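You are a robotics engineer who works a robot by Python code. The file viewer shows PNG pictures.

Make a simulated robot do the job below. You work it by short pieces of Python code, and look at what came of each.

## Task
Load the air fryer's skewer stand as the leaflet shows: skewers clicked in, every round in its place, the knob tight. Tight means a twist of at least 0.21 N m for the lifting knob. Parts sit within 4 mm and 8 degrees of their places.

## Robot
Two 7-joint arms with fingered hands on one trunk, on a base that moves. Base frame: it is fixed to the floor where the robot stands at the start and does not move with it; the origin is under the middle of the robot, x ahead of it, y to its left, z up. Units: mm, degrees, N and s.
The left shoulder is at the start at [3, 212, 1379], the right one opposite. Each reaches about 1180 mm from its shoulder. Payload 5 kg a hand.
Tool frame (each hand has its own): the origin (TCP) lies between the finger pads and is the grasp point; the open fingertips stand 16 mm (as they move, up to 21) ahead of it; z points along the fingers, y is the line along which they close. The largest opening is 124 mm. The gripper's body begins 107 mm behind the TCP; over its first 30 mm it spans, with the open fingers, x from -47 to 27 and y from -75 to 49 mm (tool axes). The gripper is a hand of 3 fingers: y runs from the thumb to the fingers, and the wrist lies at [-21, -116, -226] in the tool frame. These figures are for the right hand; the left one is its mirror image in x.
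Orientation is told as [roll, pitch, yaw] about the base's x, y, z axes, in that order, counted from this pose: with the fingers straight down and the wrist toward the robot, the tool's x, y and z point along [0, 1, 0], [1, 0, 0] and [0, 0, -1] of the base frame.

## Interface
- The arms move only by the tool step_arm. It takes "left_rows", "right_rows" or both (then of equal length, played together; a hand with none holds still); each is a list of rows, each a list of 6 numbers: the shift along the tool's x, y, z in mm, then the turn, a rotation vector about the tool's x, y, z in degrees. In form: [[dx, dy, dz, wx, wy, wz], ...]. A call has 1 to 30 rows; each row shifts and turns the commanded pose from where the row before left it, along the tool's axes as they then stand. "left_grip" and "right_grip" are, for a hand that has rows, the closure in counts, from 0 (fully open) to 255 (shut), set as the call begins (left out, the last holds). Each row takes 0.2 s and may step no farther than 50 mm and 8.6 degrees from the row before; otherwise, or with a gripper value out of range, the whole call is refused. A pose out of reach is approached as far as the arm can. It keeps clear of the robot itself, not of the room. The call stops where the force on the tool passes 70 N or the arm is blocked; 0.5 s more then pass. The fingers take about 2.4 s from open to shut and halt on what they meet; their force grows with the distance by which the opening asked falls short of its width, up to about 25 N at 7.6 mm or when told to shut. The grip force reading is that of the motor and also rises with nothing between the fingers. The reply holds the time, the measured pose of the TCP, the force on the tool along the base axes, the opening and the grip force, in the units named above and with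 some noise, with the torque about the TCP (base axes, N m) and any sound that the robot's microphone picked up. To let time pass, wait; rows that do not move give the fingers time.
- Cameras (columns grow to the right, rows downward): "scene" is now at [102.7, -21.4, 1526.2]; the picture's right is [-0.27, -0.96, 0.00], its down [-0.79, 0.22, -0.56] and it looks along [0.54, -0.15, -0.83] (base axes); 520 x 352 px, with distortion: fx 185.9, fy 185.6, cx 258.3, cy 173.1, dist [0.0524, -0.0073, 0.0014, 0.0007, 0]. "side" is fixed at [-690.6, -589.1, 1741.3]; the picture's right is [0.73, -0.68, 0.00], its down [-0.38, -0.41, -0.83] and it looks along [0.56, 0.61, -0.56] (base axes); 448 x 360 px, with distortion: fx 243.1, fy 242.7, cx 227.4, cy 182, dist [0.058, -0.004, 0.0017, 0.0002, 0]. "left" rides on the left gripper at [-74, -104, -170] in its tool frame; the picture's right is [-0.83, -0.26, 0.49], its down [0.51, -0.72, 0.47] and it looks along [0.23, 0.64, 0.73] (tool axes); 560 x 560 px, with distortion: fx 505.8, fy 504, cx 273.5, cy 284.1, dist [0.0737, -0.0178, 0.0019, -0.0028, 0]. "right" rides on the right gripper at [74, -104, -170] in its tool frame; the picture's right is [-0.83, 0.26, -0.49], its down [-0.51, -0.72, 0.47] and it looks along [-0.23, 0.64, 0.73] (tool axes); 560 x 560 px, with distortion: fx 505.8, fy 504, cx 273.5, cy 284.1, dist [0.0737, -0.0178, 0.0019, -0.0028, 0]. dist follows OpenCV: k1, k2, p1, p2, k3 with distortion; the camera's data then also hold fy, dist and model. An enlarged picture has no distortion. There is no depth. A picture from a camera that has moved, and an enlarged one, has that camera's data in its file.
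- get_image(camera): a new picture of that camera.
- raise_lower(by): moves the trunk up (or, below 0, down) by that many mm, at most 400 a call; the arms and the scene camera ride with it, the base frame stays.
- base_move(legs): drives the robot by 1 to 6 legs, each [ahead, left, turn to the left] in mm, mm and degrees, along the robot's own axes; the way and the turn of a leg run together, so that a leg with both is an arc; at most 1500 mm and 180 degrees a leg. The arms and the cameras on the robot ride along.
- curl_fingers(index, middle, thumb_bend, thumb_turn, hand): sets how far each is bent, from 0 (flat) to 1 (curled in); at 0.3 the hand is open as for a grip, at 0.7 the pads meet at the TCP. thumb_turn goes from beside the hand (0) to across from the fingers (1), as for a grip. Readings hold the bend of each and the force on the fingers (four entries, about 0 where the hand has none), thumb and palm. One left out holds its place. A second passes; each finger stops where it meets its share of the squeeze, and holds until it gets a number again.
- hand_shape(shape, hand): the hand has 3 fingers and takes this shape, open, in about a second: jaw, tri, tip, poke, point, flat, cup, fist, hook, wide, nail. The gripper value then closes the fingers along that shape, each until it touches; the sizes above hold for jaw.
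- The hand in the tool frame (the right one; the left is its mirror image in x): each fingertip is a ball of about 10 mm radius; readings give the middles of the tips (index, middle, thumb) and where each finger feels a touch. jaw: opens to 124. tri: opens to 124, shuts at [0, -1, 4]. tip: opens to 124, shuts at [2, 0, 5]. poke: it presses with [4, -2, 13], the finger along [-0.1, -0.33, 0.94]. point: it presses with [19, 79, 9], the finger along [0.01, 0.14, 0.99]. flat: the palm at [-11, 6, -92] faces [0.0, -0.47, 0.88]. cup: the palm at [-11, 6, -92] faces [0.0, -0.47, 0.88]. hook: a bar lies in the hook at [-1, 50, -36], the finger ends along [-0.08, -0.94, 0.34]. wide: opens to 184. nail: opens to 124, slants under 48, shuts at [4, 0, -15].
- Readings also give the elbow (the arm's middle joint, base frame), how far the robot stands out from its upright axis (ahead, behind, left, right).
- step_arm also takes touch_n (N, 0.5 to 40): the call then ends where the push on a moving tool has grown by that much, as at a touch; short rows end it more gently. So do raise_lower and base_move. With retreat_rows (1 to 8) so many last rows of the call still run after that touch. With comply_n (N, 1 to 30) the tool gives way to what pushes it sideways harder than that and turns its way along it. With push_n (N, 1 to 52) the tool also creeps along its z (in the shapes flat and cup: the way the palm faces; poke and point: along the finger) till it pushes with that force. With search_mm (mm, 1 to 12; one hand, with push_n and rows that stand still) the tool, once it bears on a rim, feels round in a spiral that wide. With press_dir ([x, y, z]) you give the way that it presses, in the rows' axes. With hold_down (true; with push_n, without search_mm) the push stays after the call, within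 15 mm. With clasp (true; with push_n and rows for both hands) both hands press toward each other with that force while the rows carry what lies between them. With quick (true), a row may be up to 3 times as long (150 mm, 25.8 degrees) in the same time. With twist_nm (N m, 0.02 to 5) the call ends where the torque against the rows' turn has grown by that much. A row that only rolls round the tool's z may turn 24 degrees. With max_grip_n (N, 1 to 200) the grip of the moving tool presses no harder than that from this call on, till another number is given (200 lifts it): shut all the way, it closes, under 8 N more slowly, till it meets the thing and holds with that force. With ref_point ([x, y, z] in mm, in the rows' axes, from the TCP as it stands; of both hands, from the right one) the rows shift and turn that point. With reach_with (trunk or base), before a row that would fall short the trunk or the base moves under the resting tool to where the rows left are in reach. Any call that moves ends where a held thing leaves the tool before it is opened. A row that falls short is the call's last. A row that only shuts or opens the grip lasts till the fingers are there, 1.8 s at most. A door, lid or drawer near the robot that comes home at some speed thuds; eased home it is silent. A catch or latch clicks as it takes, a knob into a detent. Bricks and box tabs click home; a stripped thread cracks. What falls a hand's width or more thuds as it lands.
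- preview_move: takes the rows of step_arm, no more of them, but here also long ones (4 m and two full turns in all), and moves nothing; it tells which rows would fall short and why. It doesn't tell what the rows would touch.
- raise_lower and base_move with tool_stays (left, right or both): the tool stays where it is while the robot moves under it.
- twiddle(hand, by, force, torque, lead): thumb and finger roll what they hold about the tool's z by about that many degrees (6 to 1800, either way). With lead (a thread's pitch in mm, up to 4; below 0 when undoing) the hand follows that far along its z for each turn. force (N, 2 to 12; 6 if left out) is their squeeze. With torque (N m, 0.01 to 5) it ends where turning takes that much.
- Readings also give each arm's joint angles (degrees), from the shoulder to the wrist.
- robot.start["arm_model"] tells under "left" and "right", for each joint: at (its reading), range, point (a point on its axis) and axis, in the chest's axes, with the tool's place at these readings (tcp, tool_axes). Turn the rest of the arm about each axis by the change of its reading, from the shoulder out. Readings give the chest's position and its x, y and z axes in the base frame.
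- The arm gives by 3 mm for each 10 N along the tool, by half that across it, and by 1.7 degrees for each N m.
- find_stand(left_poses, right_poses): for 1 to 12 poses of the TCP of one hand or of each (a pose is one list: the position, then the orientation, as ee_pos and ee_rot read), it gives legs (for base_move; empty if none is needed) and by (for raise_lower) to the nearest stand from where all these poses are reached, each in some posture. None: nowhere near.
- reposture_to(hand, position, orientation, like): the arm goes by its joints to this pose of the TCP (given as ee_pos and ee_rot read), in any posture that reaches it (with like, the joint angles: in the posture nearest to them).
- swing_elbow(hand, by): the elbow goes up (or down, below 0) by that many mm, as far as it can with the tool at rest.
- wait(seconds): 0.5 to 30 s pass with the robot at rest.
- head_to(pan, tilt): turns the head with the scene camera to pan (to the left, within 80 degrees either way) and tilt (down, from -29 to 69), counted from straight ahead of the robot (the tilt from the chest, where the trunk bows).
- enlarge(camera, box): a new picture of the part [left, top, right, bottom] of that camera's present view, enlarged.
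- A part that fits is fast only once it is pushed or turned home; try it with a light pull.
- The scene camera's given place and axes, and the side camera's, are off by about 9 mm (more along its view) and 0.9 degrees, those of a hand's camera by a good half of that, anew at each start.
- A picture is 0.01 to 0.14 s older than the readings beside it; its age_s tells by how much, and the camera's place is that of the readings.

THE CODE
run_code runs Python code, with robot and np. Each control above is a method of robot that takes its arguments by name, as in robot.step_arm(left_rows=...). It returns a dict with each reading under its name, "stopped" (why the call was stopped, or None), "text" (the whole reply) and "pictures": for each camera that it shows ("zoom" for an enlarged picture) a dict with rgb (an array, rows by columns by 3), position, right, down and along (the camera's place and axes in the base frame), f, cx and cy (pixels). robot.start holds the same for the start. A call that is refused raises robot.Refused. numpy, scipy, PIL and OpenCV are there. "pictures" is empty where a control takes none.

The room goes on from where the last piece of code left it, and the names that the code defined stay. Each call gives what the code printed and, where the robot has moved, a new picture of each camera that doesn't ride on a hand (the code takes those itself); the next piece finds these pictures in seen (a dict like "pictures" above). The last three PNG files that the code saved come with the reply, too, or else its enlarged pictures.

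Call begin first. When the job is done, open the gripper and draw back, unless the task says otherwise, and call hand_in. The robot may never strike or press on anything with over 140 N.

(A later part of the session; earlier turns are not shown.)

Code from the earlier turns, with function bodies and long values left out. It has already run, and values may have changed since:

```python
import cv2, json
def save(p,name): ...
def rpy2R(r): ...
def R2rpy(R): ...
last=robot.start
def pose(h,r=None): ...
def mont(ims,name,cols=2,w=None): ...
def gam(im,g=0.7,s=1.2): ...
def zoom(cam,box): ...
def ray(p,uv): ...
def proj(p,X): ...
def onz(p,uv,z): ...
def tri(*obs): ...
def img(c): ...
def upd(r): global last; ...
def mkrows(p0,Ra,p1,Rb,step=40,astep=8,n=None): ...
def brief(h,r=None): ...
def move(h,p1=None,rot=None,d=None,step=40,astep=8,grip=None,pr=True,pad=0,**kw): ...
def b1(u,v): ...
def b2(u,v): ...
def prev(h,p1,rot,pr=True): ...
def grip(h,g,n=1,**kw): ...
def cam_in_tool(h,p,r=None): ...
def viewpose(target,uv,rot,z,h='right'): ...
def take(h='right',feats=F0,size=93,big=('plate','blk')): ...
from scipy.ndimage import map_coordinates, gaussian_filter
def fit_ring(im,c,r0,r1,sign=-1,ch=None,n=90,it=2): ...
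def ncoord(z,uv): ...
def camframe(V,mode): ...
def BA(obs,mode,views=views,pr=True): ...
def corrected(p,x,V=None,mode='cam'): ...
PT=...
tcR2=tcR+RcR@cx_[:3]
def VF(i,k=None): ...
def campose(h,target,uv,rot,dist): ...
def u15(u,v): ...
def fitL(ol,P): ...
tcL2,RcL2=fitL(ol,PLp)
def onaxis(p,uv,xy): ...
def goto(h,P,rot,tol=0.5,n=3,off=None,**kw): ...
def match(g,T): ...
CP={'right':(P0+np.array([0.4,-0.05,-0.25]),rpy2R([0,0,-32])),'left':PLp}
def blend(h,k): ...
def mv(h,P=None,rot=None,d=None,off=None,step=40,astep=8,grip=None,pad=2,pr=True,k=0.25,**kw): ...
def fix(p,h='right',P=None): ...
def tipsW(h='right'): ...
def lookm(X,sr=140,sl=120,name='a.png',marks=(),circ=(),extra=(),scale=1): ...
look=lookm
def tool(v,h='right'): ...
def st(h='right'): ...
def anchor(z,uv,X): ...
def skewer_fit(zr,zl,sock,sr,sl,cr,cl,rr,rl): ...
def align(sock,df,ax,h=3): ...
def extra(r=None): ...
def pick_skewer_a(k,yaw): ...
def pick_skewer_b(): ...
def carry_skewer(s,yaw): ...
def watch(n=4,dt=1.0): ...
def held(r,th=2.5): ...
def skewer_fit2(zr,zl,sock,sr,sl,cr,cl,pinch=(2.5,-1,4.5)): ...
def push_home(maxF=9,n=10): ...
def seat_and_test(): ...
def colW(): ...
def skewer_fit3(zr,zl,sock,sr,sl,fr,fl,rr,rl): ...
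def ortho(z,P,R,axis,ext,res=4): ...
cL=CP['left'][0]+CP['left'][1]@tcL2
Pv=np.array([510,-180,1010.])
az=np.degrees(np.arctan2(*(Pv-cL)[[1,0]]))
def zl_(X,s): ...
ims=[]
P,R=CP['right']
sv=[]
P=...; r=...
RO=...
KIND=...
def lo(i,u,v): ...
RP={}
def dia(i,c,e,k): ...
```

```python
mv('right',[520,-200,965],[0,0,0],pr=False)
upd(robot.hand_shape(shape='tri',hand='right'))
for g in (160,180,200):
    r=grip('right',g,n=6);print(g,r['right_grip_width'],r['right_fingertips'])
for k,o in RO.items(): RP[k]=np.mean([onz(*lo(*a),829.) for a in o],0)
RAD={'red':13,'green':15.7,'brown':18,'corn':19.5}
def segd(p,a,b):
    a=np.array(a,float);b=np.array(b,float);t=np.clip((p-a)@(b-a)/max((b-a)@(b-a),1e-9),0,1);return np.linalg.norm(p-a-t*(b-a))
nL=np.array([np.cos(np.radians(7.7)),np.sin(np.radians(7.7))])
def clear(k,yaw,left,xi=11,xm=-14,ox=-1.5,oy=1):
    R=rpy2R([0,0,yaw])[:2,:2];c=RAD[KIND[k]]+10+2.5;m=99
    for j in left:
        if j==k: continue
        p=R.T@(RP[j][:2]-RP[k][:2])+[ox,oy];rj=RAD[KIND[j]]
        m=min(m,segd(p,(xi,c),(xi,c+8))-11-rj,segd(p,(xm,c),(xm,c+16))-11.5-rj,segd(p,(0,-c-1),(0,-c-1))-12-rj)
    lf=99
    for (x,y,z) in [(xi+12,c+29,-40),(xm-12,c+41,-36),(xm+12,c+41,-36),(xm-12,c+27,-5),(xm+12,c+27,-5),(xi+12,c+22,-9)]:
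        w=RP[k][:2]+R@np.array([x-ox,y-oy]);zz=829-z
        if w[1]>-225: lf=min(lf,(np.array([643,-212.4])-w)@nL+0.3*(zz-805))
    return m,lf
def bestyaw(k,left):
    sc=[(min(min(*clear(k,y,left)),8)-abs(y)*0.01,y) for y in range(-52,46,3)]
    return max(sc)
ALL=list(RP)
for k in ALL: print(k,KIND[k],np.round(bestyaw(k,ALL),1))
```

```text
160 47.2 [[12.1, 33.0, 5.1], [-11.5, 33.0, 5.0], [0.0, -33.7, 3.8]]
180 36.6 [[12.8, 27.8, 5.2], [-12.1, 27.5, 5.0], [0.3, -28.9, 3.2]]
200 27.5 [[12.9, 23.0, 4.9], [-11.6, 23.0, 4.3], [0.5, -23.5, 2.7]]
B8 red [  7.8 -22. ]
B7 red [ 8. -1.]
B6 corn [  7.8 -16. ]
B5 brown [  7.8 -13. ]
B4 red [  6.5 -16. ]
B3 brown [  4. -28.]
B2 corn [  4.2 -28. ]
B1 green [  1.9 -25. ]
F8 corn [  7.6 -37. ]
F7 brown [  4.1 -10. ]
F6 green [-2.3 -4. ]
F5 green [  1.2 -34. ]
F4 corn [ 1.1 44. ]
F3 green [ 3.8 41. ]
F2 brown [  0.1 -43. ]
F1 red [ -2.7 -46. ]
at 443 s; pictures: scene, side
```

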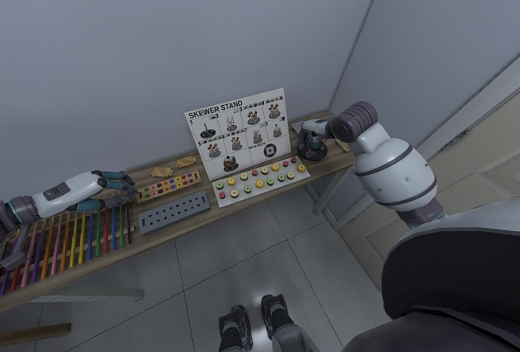

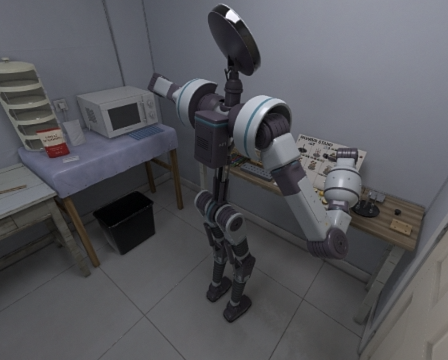

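```python
o,v=ray(VF(4),(427,18));nS=np.array([-nL[1],nL[0],0]);B_=np.array([643,-212.4,805]);X=o+v*((B_-o)@nS)/(v@nS);print('leaflet top',X,'slope',(X-B_)[:2]@nL/(X[2]-805))
from functools import lru_cache
import itertools
LAY=[{'sN':'green','sR':'corn','sF':'red','sL':'brown'},{'sN':'brown','sR':'green','sF':'corn','sL':'red'},{'sN':'corn','sR':'red','sF':'brown','sL':'green'},{'sN':'red','sR':'brown','sF':'green','sL':'corn'}]
YS=list(range(-46,42,3))
pair={(k,y,j):clear(k,y,[j],12.5,-12,0.2,1)[0] for k in ALL for y in YS for j in ALL if j!=k}
leaf={(k,y):clear(k,y,[],12.5,-12,0.2,1)[1] for k in ALL for y in YS}
@lru_cache(None)
def by(k,left):
    return max((min(min([pair[k,y,j] for j in left if j!=k]+[leaf[k,y]]),9)-abs(y+10)*0.01,y) for y in YS)
beam=[(99,0,(),frozenset(ALL))]
for L in LAY:
    nb={}
    for m,s,seq,left in beam:
        for order in (('sN','sF','sL','sR'),('sF','sN','sL','sR'),('sN','sF','sR','sL'),('sF','sN','sR','sL')):
            for ks in itertools.product(*[[k for k in left if KIND[k]==L[o]] for o in order]):
                l=left;mm=m;ss=s;sq=seq
                for o,k in zip(order,ks):
                    c,y=by(k,l);mm=min(mm,c);ss+=c;sq+=((o,k,y,round(c,1)),);l=l-{k}
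                if l not in nb or (round(mm,0),ss)>(round(nb[l][0],0),nb[l][1]):nb[l]=(mm,ss,sq,l)
    beam=sorted(nb.values(),key=lambda b:(-round(b[0],0),-b[1]))[:80]
PLAN=beam[0][2];print(beam[0][:2])
for p in PLAN:print(p,KIND[p[1]])
```

```text
leaflet top [ 785.29 -193.16 1066.78] slope 0.5484786378193239
(np.float64(4.011820494610836), np.float64(135.8153720544562))
('sN', 'F3', 41, np.float64(4.0)) green
('sF', 'B7', -4, np.float64(8.9)) red
('sL', 'F7', -10, 9.0) brown
('sR', 'B6', -22, 8.9) corn
('sN', 'B5', -19, 8.9) brown
('sF', 'F8', -40, 8.7) corn
('sL', 'B4', -28, 8.8) red
('sR', 'F6', -10, 9.0) green
('sF', 'B3', -43, np.float64(8.1)) brown
('sN', 'B2', -40, np.float64(7.8)) corn
('sL', 'F5', -10, 9.0) green
('sR', 'B8', -10, 9.0) red
('sF', 'B1', -43, 8.7) green
('sN', 'F1', -10, 9.0) red
('sL', 'F4', -10, 9.0) corn
('sR', 'F2', -10, 9.0) brown
at 443 s; pictures: none, as the robot has not moved
```

```python
def clear(k,yaw,left,xi=12.5,xm=-12,ox=0.2,oy=1):
    R=rpy2R([0,0,yaw])[:2,:2];c=RAD[KIND[k]]+10+2.5;m=99
    for j in left:
        if j==k: continue
        p=R.T@(RP[j][:2]-RP[k][:2])+[ox,oy];rj=RAD[KIND[j]]
        m=min(m,segd(p,(xi,c),(xi,c+8))-11-rj,segd(p,(xm,c),(xm,c+16))-11.5-rj,segd(p,(0,-c-1),(0,-c-1))-12-rj)
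    lf=99
    for (x,y,z) in [(xi+12,c+29,-36),(xm-12,c+40,-31),(xm+12,c+40,-31),(xm-12,c+26,0),(xm+12,c+26,0),(xi+12,c+21,-4),(xm,c+12,14),(xi,c+12,14)]:
        w=RP[k][:2]+R@np.array([x-ox,y-oy]);zz=829-z
        if w[1]>-225: lf=min(lf,(np.array([643,-212.4])-w)@nL+0.54*(zz-805))
    return m,lf
leaf={(k,y):clear(k,y,[])[1] for k in ALL for y in YS};by.cache_clear()
beam=[(99,0,(),frozenset(ALL))]
for L in LAY:
    nb={}
    for m,s,seq,left in beam:
        for order in (('sN','sF','sL','sR'),('sF','sN','sL','sR'),('sN','sF','sR','sL'),('sF','sN','sR','sL')):
            for ks in itertools.product(*[[k for k in left if KIND[k]==L[o]] for o in order]):
                l=left;mm=m;ss=s;sq=seq
                for o,k in zip(order,ks):
                    c,y=by(k,l);mm=min(mm,c);ss+=c;sq+=((o,k,y,round(float(c),1)),);l=l-{k}
                if l not in nb or (round(mm,0),ss)>(round(nb[l][0],0),nb[l][1]):nb[l]=(mm,ss,sq,l)
    beam=sorted(nb.values(),key=lambda b:(-round(b[0],0),-b[1]))[:80]
PLAN=beam[0][2];print(beam[0][:2])
for p in PLAN:print(p,KIND[p[1]])
PY={'sN':47,'sF':47,'sL':-26,'sR':-34}
TIP={s:PT[s]*[1,1,0]+[0,0,918.7] for s in PY}
grip('right',150,n=6)
tv={}
for s in ('sL','sR','sN','sF'):
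    r=mv('right',TIP[s]+[0,0,30],[0,0,PY[s]],step=25,astep=6,pad=4,pr=False);print(s,r['stopped'],r['stands out'],r['right_elbow'],r['right_joint angles'])
    tv[s]=look(TIP[s],93,0,marks=list(TIP.values()))[0]
ims=[]
for s,z in tv.items():
    im=gam(z['rgb']).copy();u,v=proj(z,TIP[s]);cv2.circle(im,(int(round(u)),int(round(v))),2,(255,0,0),-1);ims.append(im)
mont(ims,'a.png')
```

```text
(np.float64(6.439139994677296), np.float64(140.5691399946773))
('sN', 'B1', 41, 6.4) green
('sF', 'B8', -28, 8.8) red
('sL', 'B3', -13, 9.0) brown
('sR', 'F8', -10, 9.0) corn
('sF', 'B6', -22, 8.9) corn
('sN', 'B5', -19, 8.9) brown
('sL', 'B7', -10, 9.0) red
('sR', 'F3', -10, 9.0) green
('sN', 'B2', -37, 8.7) corn
('sF', 'F7', -10, 9.0) brown
('sL', 'F6', -10, 9.0) green
('sR', 'F1', -10, 9.0) red
('sN', 'B4', -28, 8.8) red
('sF', 'F5', -10, 9.0) green
('sL', 'F4', -10, 9.0) corn
('sR', 'F2', -10, 9.0) brown
sL None [729.0, 260.0, 770.0, 559.0] [141.5, -326.9, 1001.5] [21.7, 33.4, -3.9, 106.2, 15.3, -86.6, 34.5]
sR None [677.0, 260.0, 770.0, 588.0] [90.1, -350.2, 1006.5] [14.5, 36.4, 4.7, 108.8, 16.0, -86.7, 37.2]
sN None [667.0, 260.0, 770.0, 676.0] [97.8, -427.0, 1083.9] [17.5, 50.0, -2.3, 98.0, 74.9, -75.0, -39.2]
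sF None [744.0, 260.0, 770.0, 688.0] [173.5, -410.3, 1099.4] [31.6, 47.2, -8.4, 81.1, 74.8, -77.9, -47.7]
at 454 s; pictures: scene, side, a.png
```

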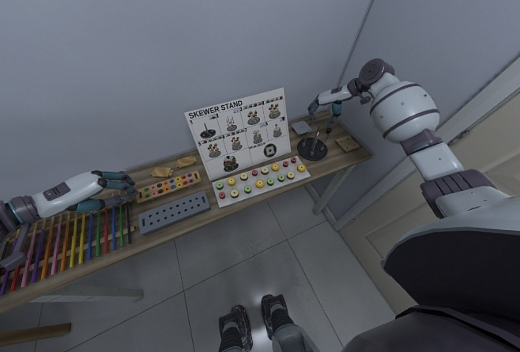

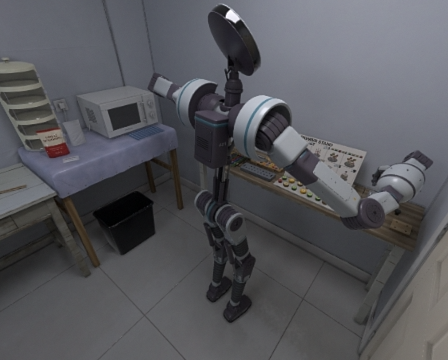

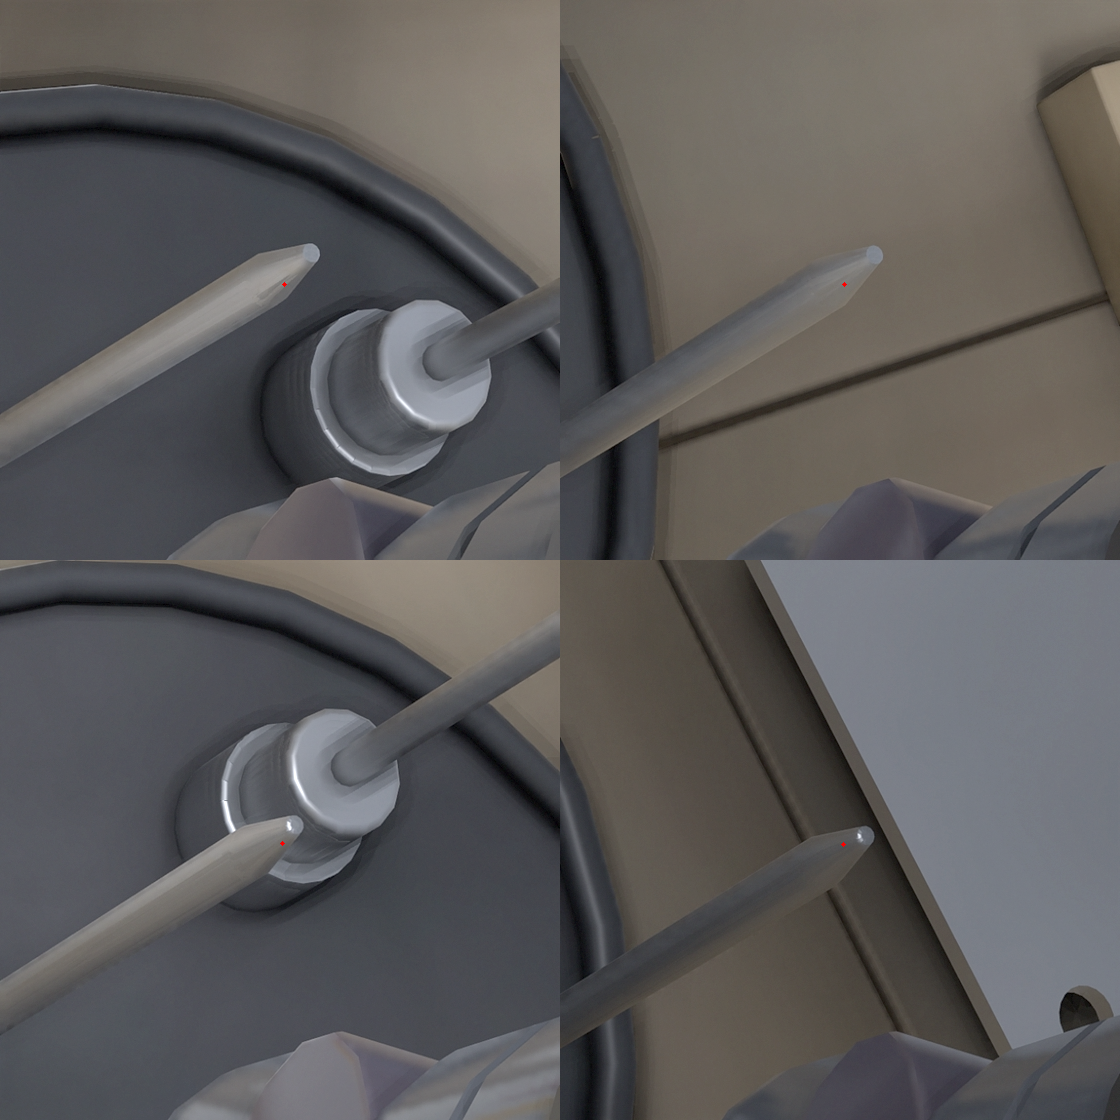

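```python
tv2={}
for s,y in (('sF',5),('sF',-40),('sL',5),('sL',47),('sN',-35),('sR',35)):
    r=mv('right',TIP[s]+[0,0,32],[0,0,y],step=25,astep=6,pad=4,pr=False)
    tv2[s,y]=look(TIP[s],93,0)[0];tv2[s,y]['CP']=CP['right']
mont([gam(z['rgb']) for z in tv2.values()],'a.png',cols=3)
```

```text
at 471 s; pictures: scene, side, a.png
```

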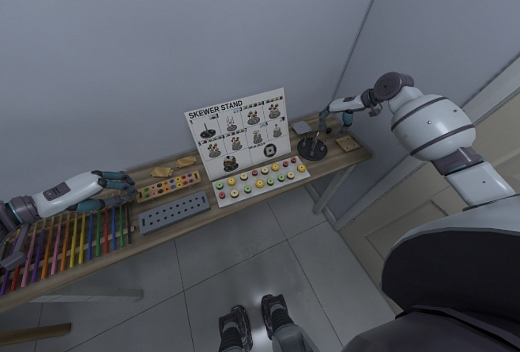

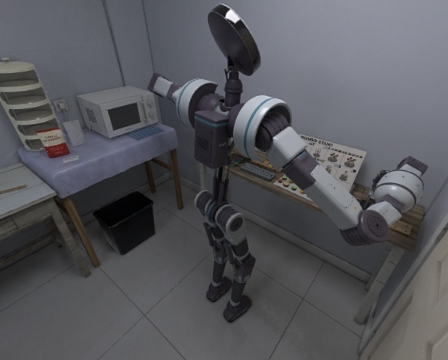

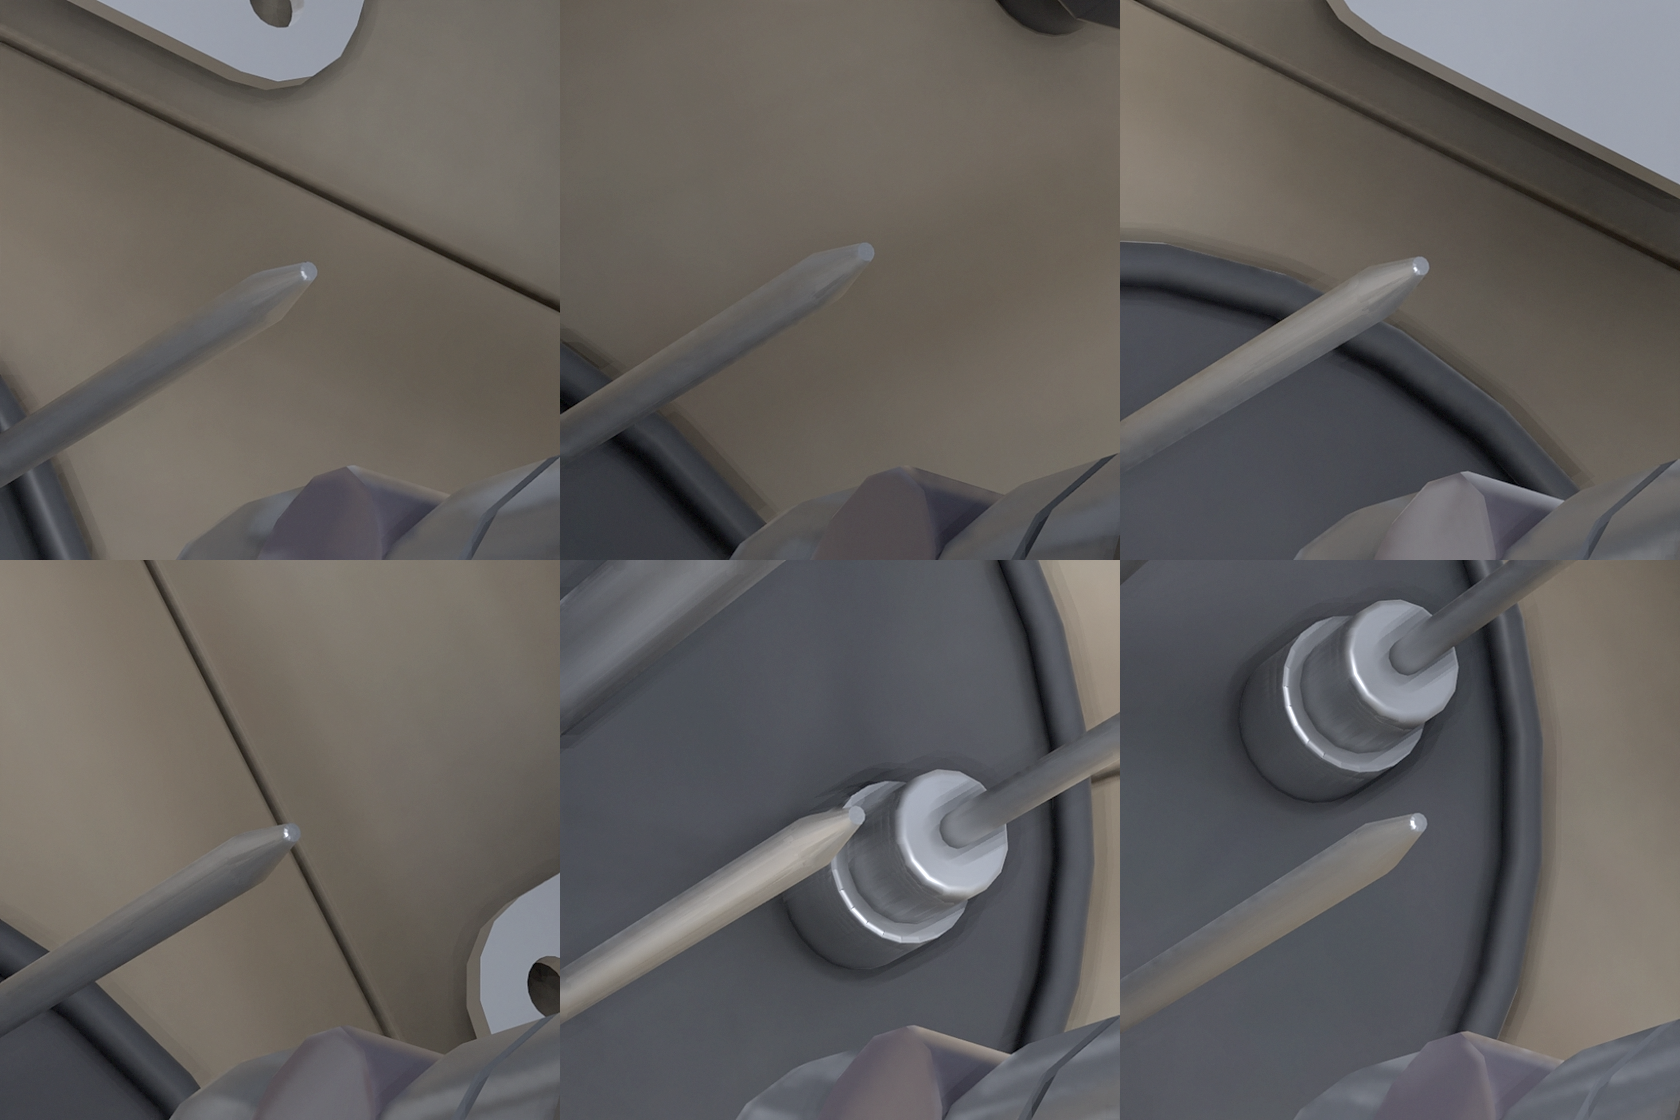

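```python
TO={'sL':[(tv['sL'],(311,253)),(tv2['sL',5],(300,266)),(tv2['sL',47],(291,272))],
'sF':[(tv['sF'],(305,275)),(tv2['sF',5],(308,271)),(tv2['sF',-40],(305,252))],
'sN':[(tv['sN'],(294,265)),(tv2['sN',-35],(297,256))],'sR':[(tv['sR'],(314,254)),(tv2['sR',35],(298,262))]}
for s,o in TO.items():
    X,e=tri(*o);print(s,X,X-TIP[s],e,[onz(*a,921.)-TIP[s] for a in o])
def rect(z,X0,half=24,res=8):
    a=np.arange(-half,half+1e-6,1/res);A,B=np.meshgrid(a,a)
    X=np.stack([X0[0]-B,X0[1]-A,np.full(A.shape,X0[2])],-1).reshape(-1,3)-z['position']
    w=X@z['along'];u=z['f']*(X@z['right'])/w+z['cx'];v=z['f']*(X@z['down'])/w+z['cy']
    return cv2.remap(z['rgb'],u.reshape(A.shape).astype(np.float32),v.reshape(A.shape).astype(np.float32),cv2.INTER_CUBIC)
def findhole(z,X0,rh=4.0,srch=7,half=24,res=8):
    im=rect(z,X0,half,res);g=gaussian_filter(im.astype(float).mean(2),1.2);c0=half*res
    th=np.linspace(0,2*np.pi,48,endpoint=False);best=None
    o=np.arange(-srch*res,srch*res+1,1.);U,V=np.meshgrid(o,o)
    d=[map_coordinates(g,[c0+V+(rh*res+3)*np.sin(t),c0+U+(rh*res+3)*np.cos(t)],order=1)-map_coordinates(g,[c0+V+(rh*res-3)*np.sin(t),c0+U+(rh*res-3)*np.cos(t)],order=1) for t in th]
    S=np.mean(np.clip(np.array(d),-10,14),0);i,j=np.unravel_index(S.argmax(),S.shape)
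    du,dv=o[j],o[i];X=np.array([X0[0]-dv/res,X0[1]-du/res,X0[2]])
    v=gam(im).copy()
    for t in th[::2]: cv2.circle(v,(int(round(c0+du+rh*res*np.cos(t))),int(round(c0+dv+rh*res*np.sin(t)))),1,(0,0,255),-1)
    return X,S.max(),v
vs=[]
for k in ('B8','B6','B5','F6'):
    i=RO[k][0][0];X,sc,v=findhole(sv[i],RP[k]+[2,-1,0]);print(k,X-RP[k],sc);vs.append(v)
mont(vs,'a.png',cols=4)
```

```text
sL [ 657.73 -282.44  921.52] [0.57 0.03 2.82] [1.2, 0.5, 0.9] [array([ 1.67, -1.27,  2.3 ]), array([0.81, 0.36, 2.3 ]), array([-0.2 ,  0.23,  2.3 ])]
sF [ 672.84 -346.04  921.62] [ 0.7  -0.4   2.92] [0.5, 0.3, 0.8] [array([ 0.61, -0.12,  2.3 ]), array([ 0.77, -0.33,  2.3 ]), array([ 1.36, -1.46,  2.3 ])]
sN [ 594.33 -297.26  921.38] [0.58 0.34 2.68] [0.7, 0.7] [array([0.11, 0.66, 2.3 ]), array([ 1.23, -0.38,  2.3 ])]
sR [ 609.04 -360.64  923.19] [0.24 0.25 4.49] [0.8, 0.8] [array([ 1.37, -1.72,  2.3 ]), array([0.8 , 0.62, 2.3 ])]
B8 [0.12 0.   0.  ] 14.0
B6 [-0.25 -0.25  0.  ] 14.0
B5 [ 0.   -0.62  0.  ] 14.0
F6 [ 0.12 -0.25  0.  ] 14.0
at 471 s; pictures: a.png
```

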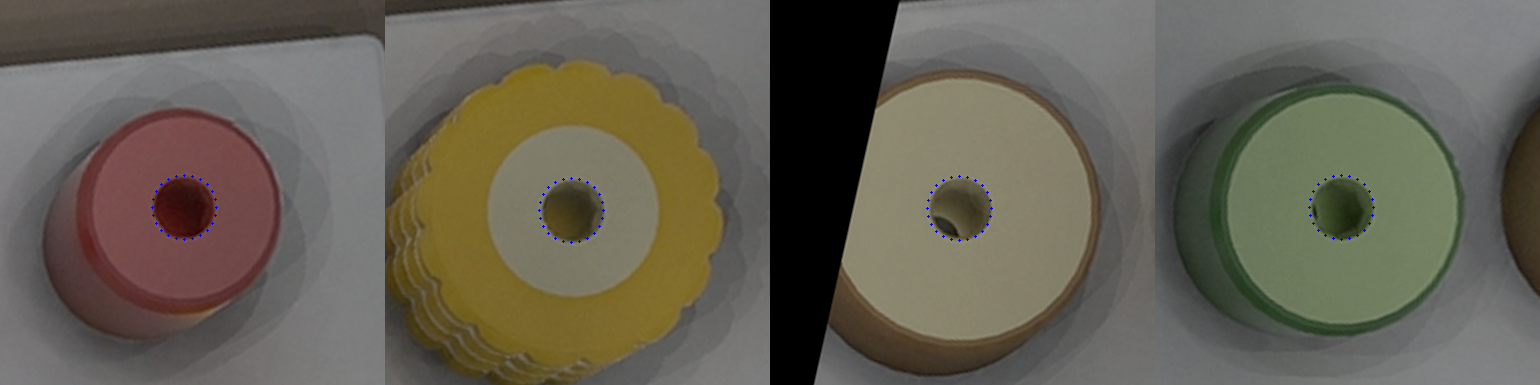

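```python
TIP={s:PT[s]*[1,1,0]+[0.55,0,921.6] for s in PY}
def findhole(z,X0,rh=3.8,srch=7,half=24,res=8):
    im=rect(z,X0,half,res);g=gaussian_filter(im.astype(float).mean(2),1.2);c0=half*res
    th=np.linspace(0,2*np.pi,48,endpoint=False)
    o=np.arange(-srch*res,srch*res+1,1.);U,V=np.meshgrid(o,o)
    d=[map_coordinates(g,[c0+V+(rh*res+3)*np.sin(t),c0+U+(rh*res+3)*np.cos(t)],order=1)-map_coordinates(g,[c0+V+(rh*res-3)*np.sin(t),c0+U+(rh*res-3)*np.cos(t)],order=1) for t in th]
    d=np.array(d);S=np.mean(np.sign(d)*np.sqrt(np.minimum(np.abs(d),40)),0);i,j=np.unravel_index(S.argmax(),S.shape)
    du,dv=o[j],o[i];X=np.array([X0[0]-dv/res,X0[1]-du/res,X0[2]])
    v=gam(im).copy()
    for t in th[::2]: cv2.circle(v,(int(round(c0+du+rh*res*np.cos(t))),int(round(c0+dv+rh*res*np.sin(t)))),1,(0,0,255),-1)
    return X,S.max(),v
def zr_(X,s):
    p=fix(img('right'));u,v=proj(p,X);l=int(np.clip(u-s/2,0,560-s));t=int(np.clip(v-s/2,0,560-s));return fix(zoom('right',[l,t,l+s,t+s]))
def gcount(w): return int(round(255-w/0.486))
OG=np.array([0.2,0.8,0])
def ok(r):
    if r['stopped']: st();print(r['text'][-300:]);raise RuntimeError('stopped: '+str(r['stopped']))
    return r
ZS=955
def hover(k,yaw):
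    X=RP[k];P=CP['right'][0]
    if P[2]<ZS-8: ok(mv('right',d=[0,0,ZS-P[2]],step=15,pr=False))
    g=gcount(2*RAD[KIND[k]]+7)
    ok(mv('right',[min(X[0],560),X[1],ZS-10] if X[1]>-230 else [X[0],X[1],ZS],[0,0,yaw],off=OG,step=35,astep=7,grip=g,pr=False,pad=0))
    ok(mv('right',X+[0,0,30],off=OG,step=20,pr=False,pad=3))
    H,sc,v=findhole(zr_(X,130),X);print(k,KIND[k],'hole',H,'shift',H-X,'score',round(sc,1),'w',last['right_grip_width'])
    assert sc>3
    RP[k]=H;return v
k='B8';v=hover(k,-28)
ok(mv('right',RP[k]+[0,0,18],off=OG,step=6,pr=False,pad=0))
r=mv('right',RP[k]+[0,0,-6],off=OG,step=2,touch_n=2,pr=False);st();print(extra())
zs=look(RP[k],200,93,extra=[v])
```

```text
B8 red hole [ 582.95 -197.9   829.  ] shift [1.25 0.12 0.  ] score 4.3 w 35.1
right t=479.6 pos=[584.6, -198.6, 830.6] rot=[-0.3, 0.3, -28.0] F=[0.4, -0.5, 0.5] T=[0.0, -0.01, -0.03] w=35.4 gf=0.0 stop=stopped in row 13 (right hand): the force on the tool changed by as much as was asked; the commanded pose now lies on the row's line, as far along as the tool got ff [0.1, 0.0, 0.1, 0.0, 0.1, 0.1] tips [[12.5, 25.6, 4.7], [-11.9, 25.7, 4.0], [0.3, -26.7, 3.3]] meanF None
{'stopped in row 13 (right hand)': "the force on the tool changed by as much as was asked; the commanded pose now lies on the row's line, as far along as the tool got"}
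at 480 s; pictures: scene, side, a.png
```

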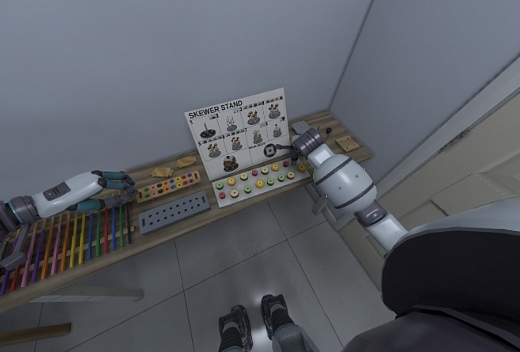

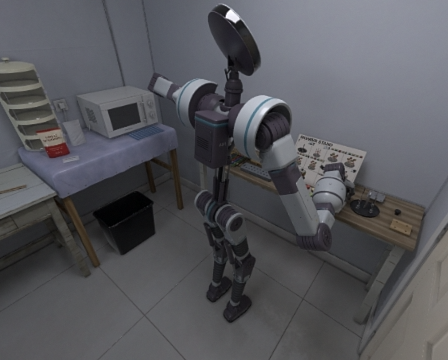

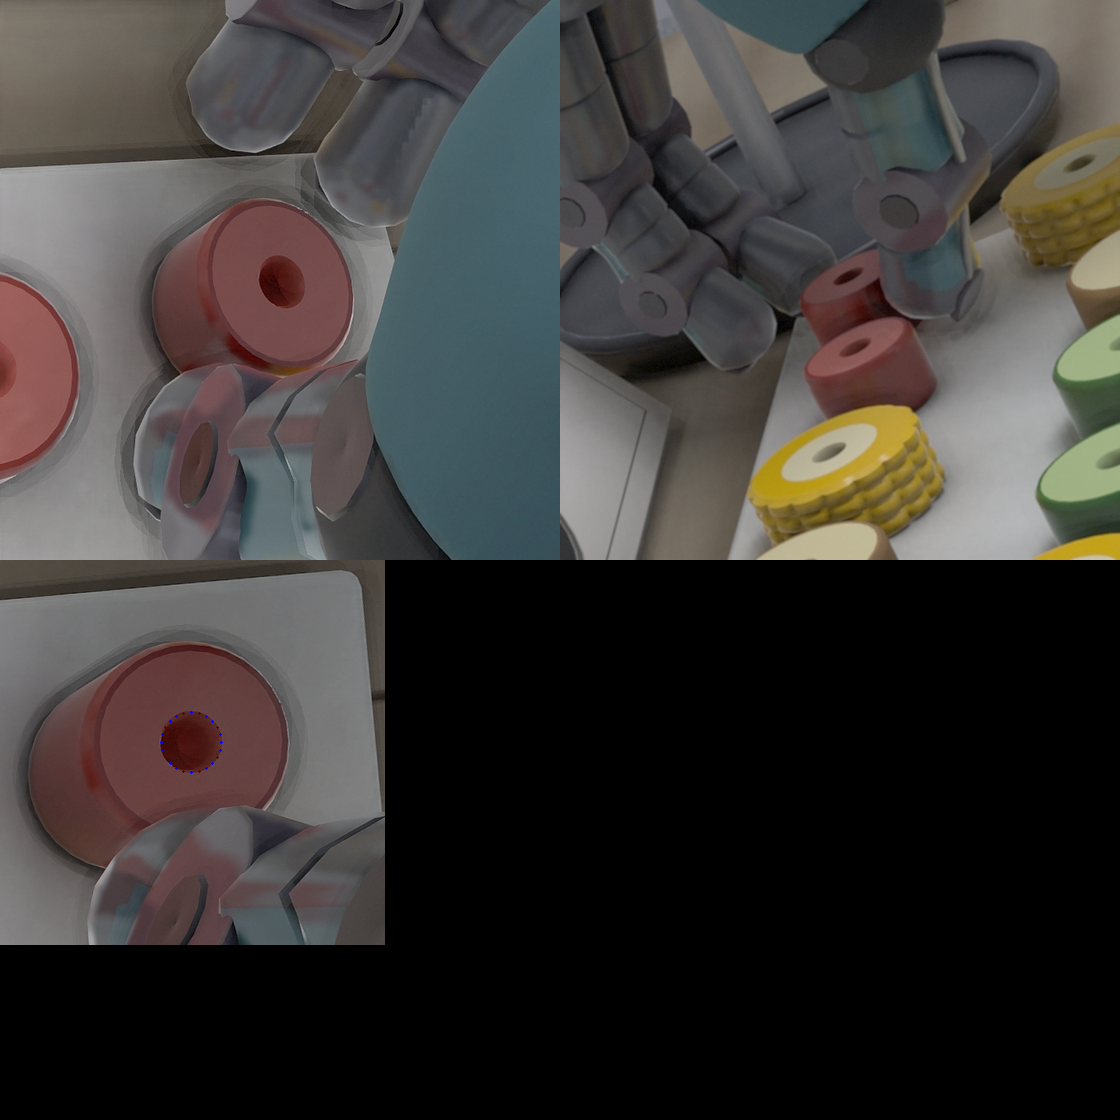

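```python
CP['right']=(np.r_[(RP[k]-CP['right'][1]@OG)[:2],CP['right'][0][2]],rpy2R([0,0,-28]))
for i in range(5):
    r=mv('right',d=[0,0,-1],k=0,pad=4,pr=False);print(CP['right'][0],r['right_ee_pos'],r['right_mean force'],r['right_finger forces'],r.get('right_touch'))
    if r['right_mean force'][2]>1.5:break
```

```text
[ 582.15 -197.71  829.6 ] [582.6, -198.3, 829.3] [0.03, 0.03, -0.01] [0.0, 0.1, 0.0, 0.0, 0.1, 0.0] None
[ 582.15 -197.71  828.6 ] [582.4, -198.3, 828.0] [-0.21, -0.01, -0.21] [0.1, 0.0, 0.0, 0.0, 0.0, 0.0] None
[ 582.15 -197.71  827.6 ] [582.6, -198.0, 828.4] [0.06, -0.15, 1.96] [0.0, 0.1, 0.1, 0.0, 4.4, 0.0] [None, None, [5.3, -32.2, 16.3]]
at 484 s; pictures: scene, side
```

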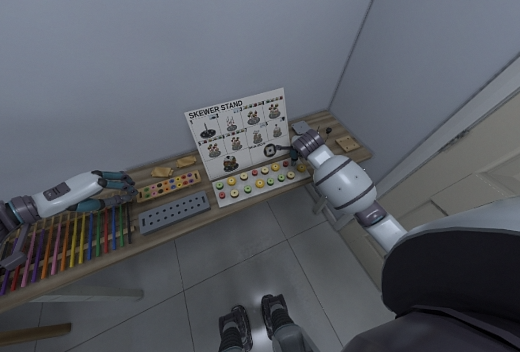

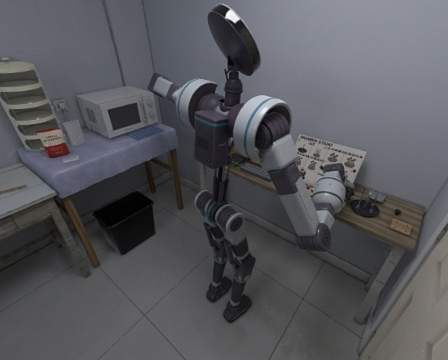

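```python
ZG=829.3
def grasp(k):
    P,R=CP['right']
    r=grip('right',gcount(2*RAD[KIND[k]]-12),n=6,max_grip_n=9)
    print('grip',r['right_grip_width'],r['right_finger forces'],r['right_fingertips'],r.get('right_touch'),r['stopped'])
    held(r,1.5)
    zt=P[2]-829.5
    held(mv('right',d=[0,0,35],step=6,pr=False,pad=3),1.5)
    return inhand(zt)
def inhand(zt):
    P,R=CP['right'];X=P+R@np.array([0,0,zt]);z=zr_(X,140)
    H,sc,v=findhole(z,X);Ht=R.T@(H-P)
    print('in hand',Ht,'score',round(sc,1),'ff',last['right_finger forces'],'touch',last.get('right_touch'))
    assert sc>2.5
    return Ht,v,z
mv('right',np.r_[CP['right'][0][:2],ZG],k=0,pr=False)
Ht,v,z=grasp(k)
zs=look(CP['right'][0]+[0,0,-8],160,93,extra=[v])
```

```text
grip 20.2 [2.8, 3.3, 0.1, 0.0, 6.0, 0.1] [[13.5, 17.2, 4.1], [-11.4, 19.1, 5.5], [0.0, -19.2, 2.5]] [[8.3, 10.6, 4.4], [-6.2, 12.7, 3.8], [-1.8, -9.9, 2.6]] None
in hand [ 1.05  4.11 -0.2 ] score 4.9 ff [4.2, 2.8, 0.0, 0.1, 3.7, 0.0] touch [[8.0, 11.8, 2.9], [-7.0, 12.4, 4.9], [-2.4, -8.8, 3.6]]
at 488 s; pictures: scene, side, a.png
```

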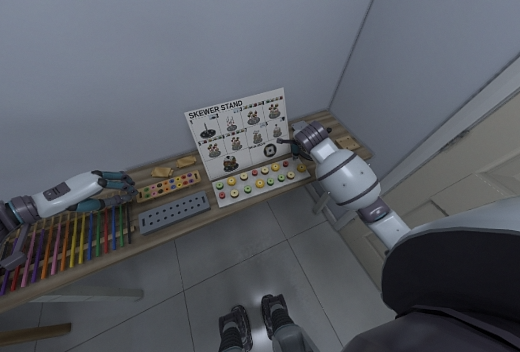

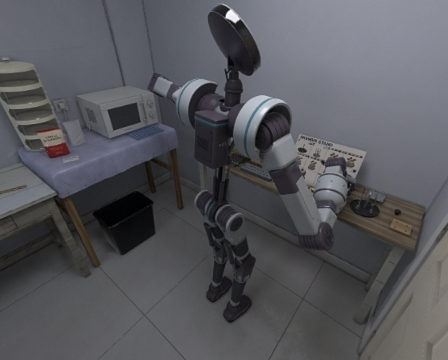

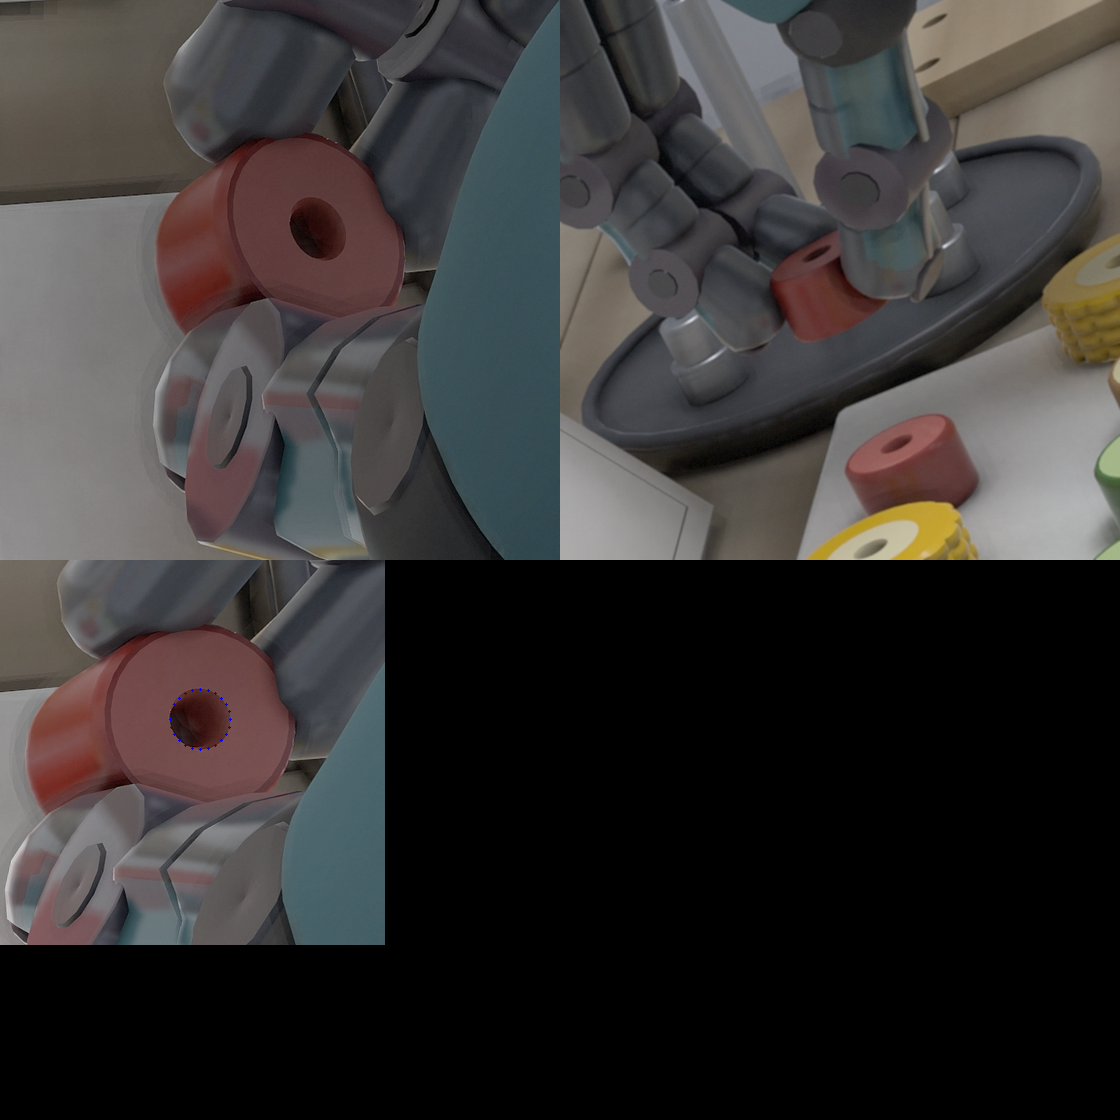

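```python
bias=np.array([0.9,1.5,0]);tcR2=tcR2-bias
for s,o in TO.items():
    TIP[s]=onz(*o[0],921.)-rpy2R([0,0,PY[s]])@bias;print(s,TIP[s],TIP[s]-PT[s])
OG=np.array([0.2,1.5,0])
Ht=Ht-bias
HR=17.6
def carry(s,Ht):
    P=CP['right'][0]
    held(mv('right',d=[0,0,ZS-P[2]],step=20,pr=False,pad=0),1.5)
    held(mv('right',np.r_[TIP[s][:2],ZS],[0,0,PY[s]],off=[Ht[0],Ht[1],0],step=25,astep=6,pr=False,pad=3),1.5)
    Ht,v,z=inhand(Ht[2])
    held(mv('right',TIP[s]+[0,0,HR+5],off=Ht,step=5,pr=False,pad=3,k=0.15),1.5)
    return Ht,v
Ht,v=carry('sF',Ht);st()
zs=look(TIP['sF']+[0,0,10],160,93,extra=[v])
```

```text
sL [ 657.08 -283.89  921.  ] [ -0.08  -1.42 100.25]
sF [ 672.39 -347.47  921.  ] [ 0.25 -1.83 99.76]
sN [ 593.5  -298.65  921.  ] [-0.26 -1.05 99.89]
sR [ 608.43 -362.51  921.  ] [-0.38 -1.63 99.62]
in hand [ 0.53  2.58 -0.2 ] score 5.6 ff [4.8, 3.5, 0.1, 0.1, 5.3, 0.0] touch [[8.1, 11.8, 4.8], [-7.0, 12.8, 4.9], [-0.2, -9.7, 2.4]]
right t=495.0 pos=[670.7, -350.3, 943.7] rot=[-0.1, -0.4, 46.9] F=[-0.1, -0.1, 0.5] T=[-0.01, -0.01, 0.0] w=18.9 gf=6.5 stop=None ff [4.2, 2.0, 0.1, 0.0, 3.6, 0.0] tips [[12.7, 17.8, 4.2], [-11.7, 16.7, 3.6], [0.0, -18.3, 3.5]] meanF [0.31, 0.17, -0.05]
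at 495 s; pictures: scene, side, a.png
```

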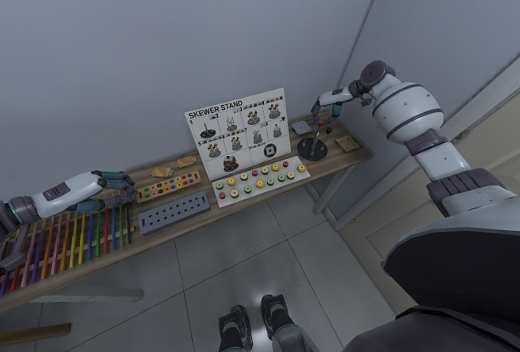

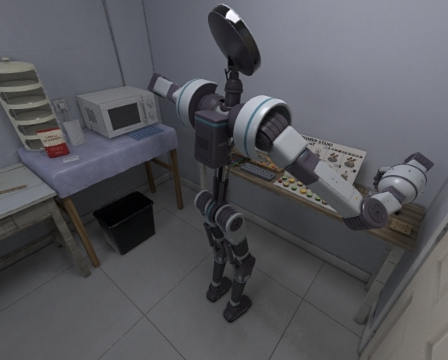

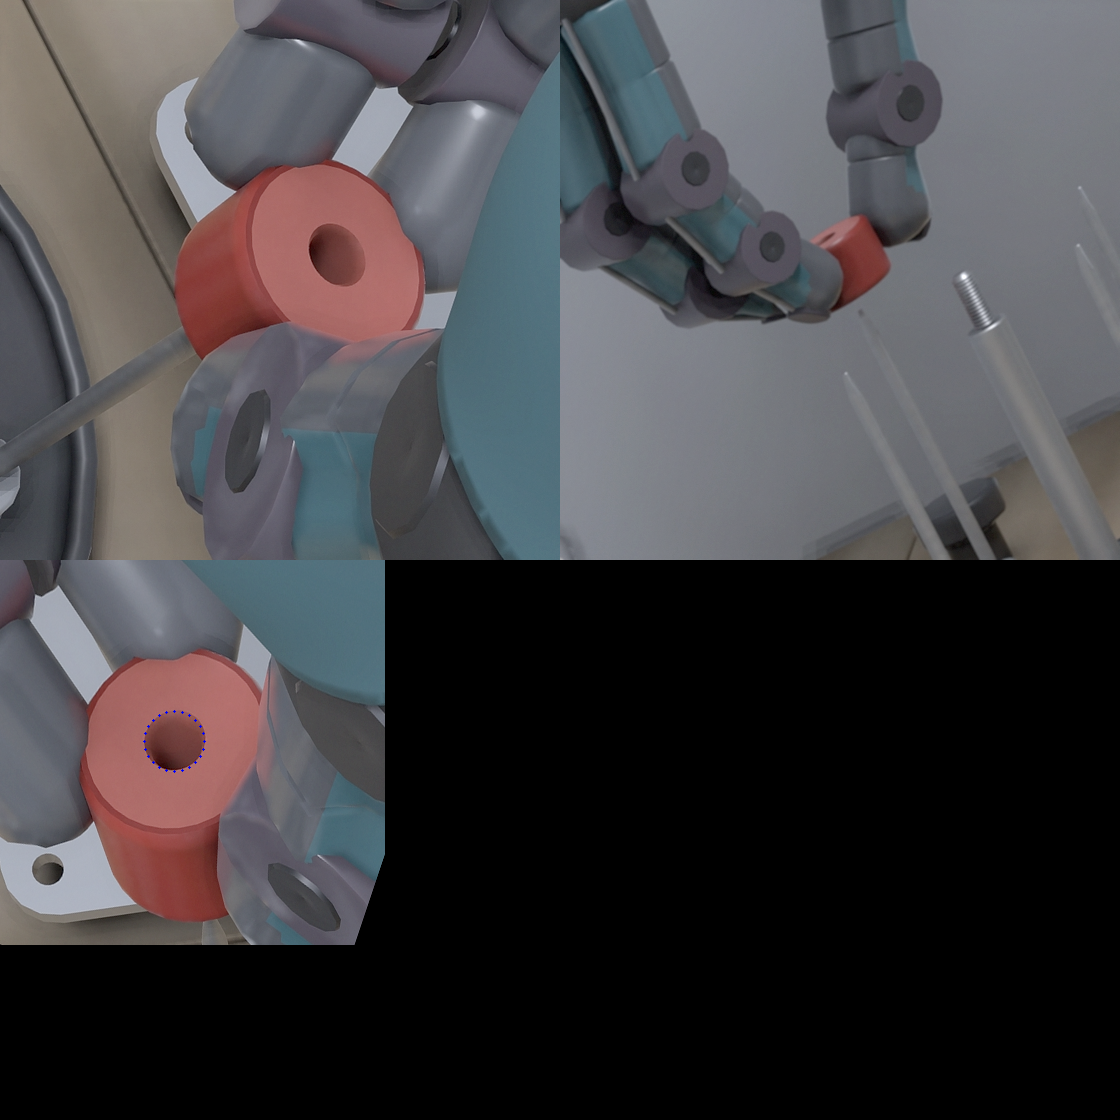

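```python
r=mv('right',TIP['sF']+[0,0,-10],off=Ht,step=1.5,pr=False,pad=4,touch_n=2,k=0.1);st()
zs=look(TIP['sF']+[0,0,-10],120,93)
```

```text
>> heard: pop
right t=500.4 pos=[671.4, -349.6, 911.1] rot=[-0.1, -0.4, 46.9] F=[0.7, 0.3, -0.7] T=[-0.04, 0.02, -0.01] w=17.0 gf=9.3 stop=None ff [3.7, 3.8, 0.0, 0.1, 6.1, 0.1] tips [[12.3, 15.4, 4.3], [-11.7, 17.6, 5.3], [0.0, -18.3, 3.5]] meanF [-0.06, 0.08, -0.21]
at 500 s; pictures: scene, side, a.png
```

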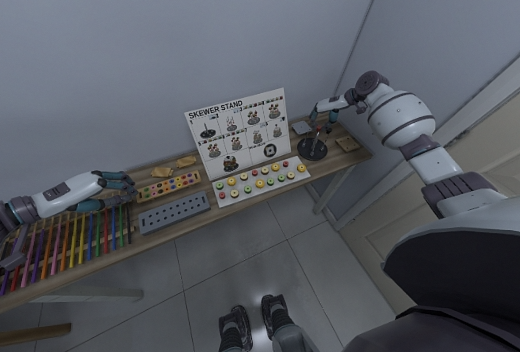

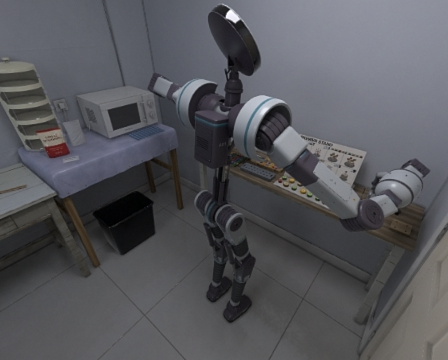

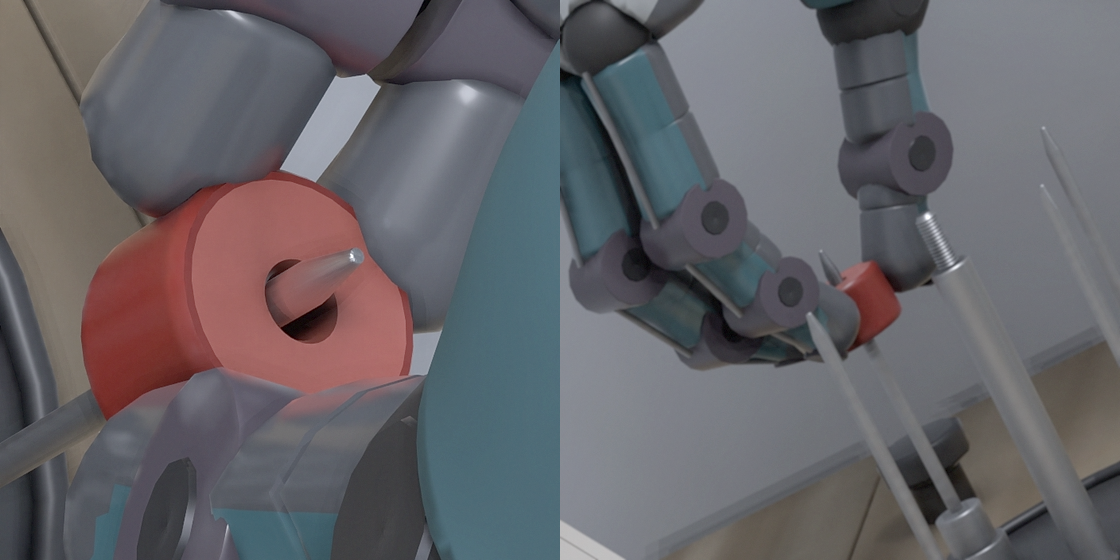

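```python
for zt in (890,870,857):
    r=mv('right',np.r_[TIP['sF'][:2],zt],off=Ht,step=4,pr=False,pad=4,touch_n=4,k=0.1);print(r['right_ee_pos'],r.get('right_mean force'),r['right_finger forces'],r['stopped'])
    if r['stopped']:break
for i in range(12):
    r=mv('right',d=[0,0,-1.2],k=0,pad=3,pr=False);print(CP['right'][0],r['right_ee_pos'],r['right_mean force'],r['right_finger forces'])
    if r['right_mean force'][2]>1.5:break
zs=look(np.r_[TIP['sF'][:2],850],200,93)
```

```text
[670.4, -349.1, 889.4] [-0.18, 0.03, -0.28] [3.7, 3.9, 0.0, 0.0, 6.1, 0.0] None
[672.5, -350.7, 869.5] [-0.35, 0.17, -0.02] [3.0, 3.6, 0.1, 0.1, 6.3, 0.0] None
[671.2, -349.2, 856.1] [-0.08, 0.11, -0.29] [2.6, 4.1, 0.1, 0.0, 6.4, 0.0] None
[ 671.04 -349.67  855.53] [672.0, -350.5, 854.9] [-0.18, 0.23, 0.27] [1.3, 2.8, 0.0, 0.1, 4.3, 0.0]
[ 671.04 -349.67  854.33] [672.1, -349.1, 853.7] [-0.32, 0.2, 0.13] [1.7, 2.6, 0.0, 0.1, 2.2, 0.0]
[ 671.04 -349.67  853.13] [673.2, -349.1, 851.7] [-0.23, 0.29, -0.07] [2.3, 2.2, 0.0, 0.0, 3.8, 0.0]
[ 671.04 -349.67  851.93] [673.0, -348.9, 851.3] [-0.53, 0.18, 0.67] [1.9, 2.4, 0.1, 0.0, 3.2, 0.0]
[ 671.04 -349.67  850.73] [670.9, -350.3, 851.9] [-0.91, 0.38, 2.03] [2.7, 2.3, 0.0, 0.0, 3.0, 0.1]
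at 513 s; pictures: scene, side, a.png
```

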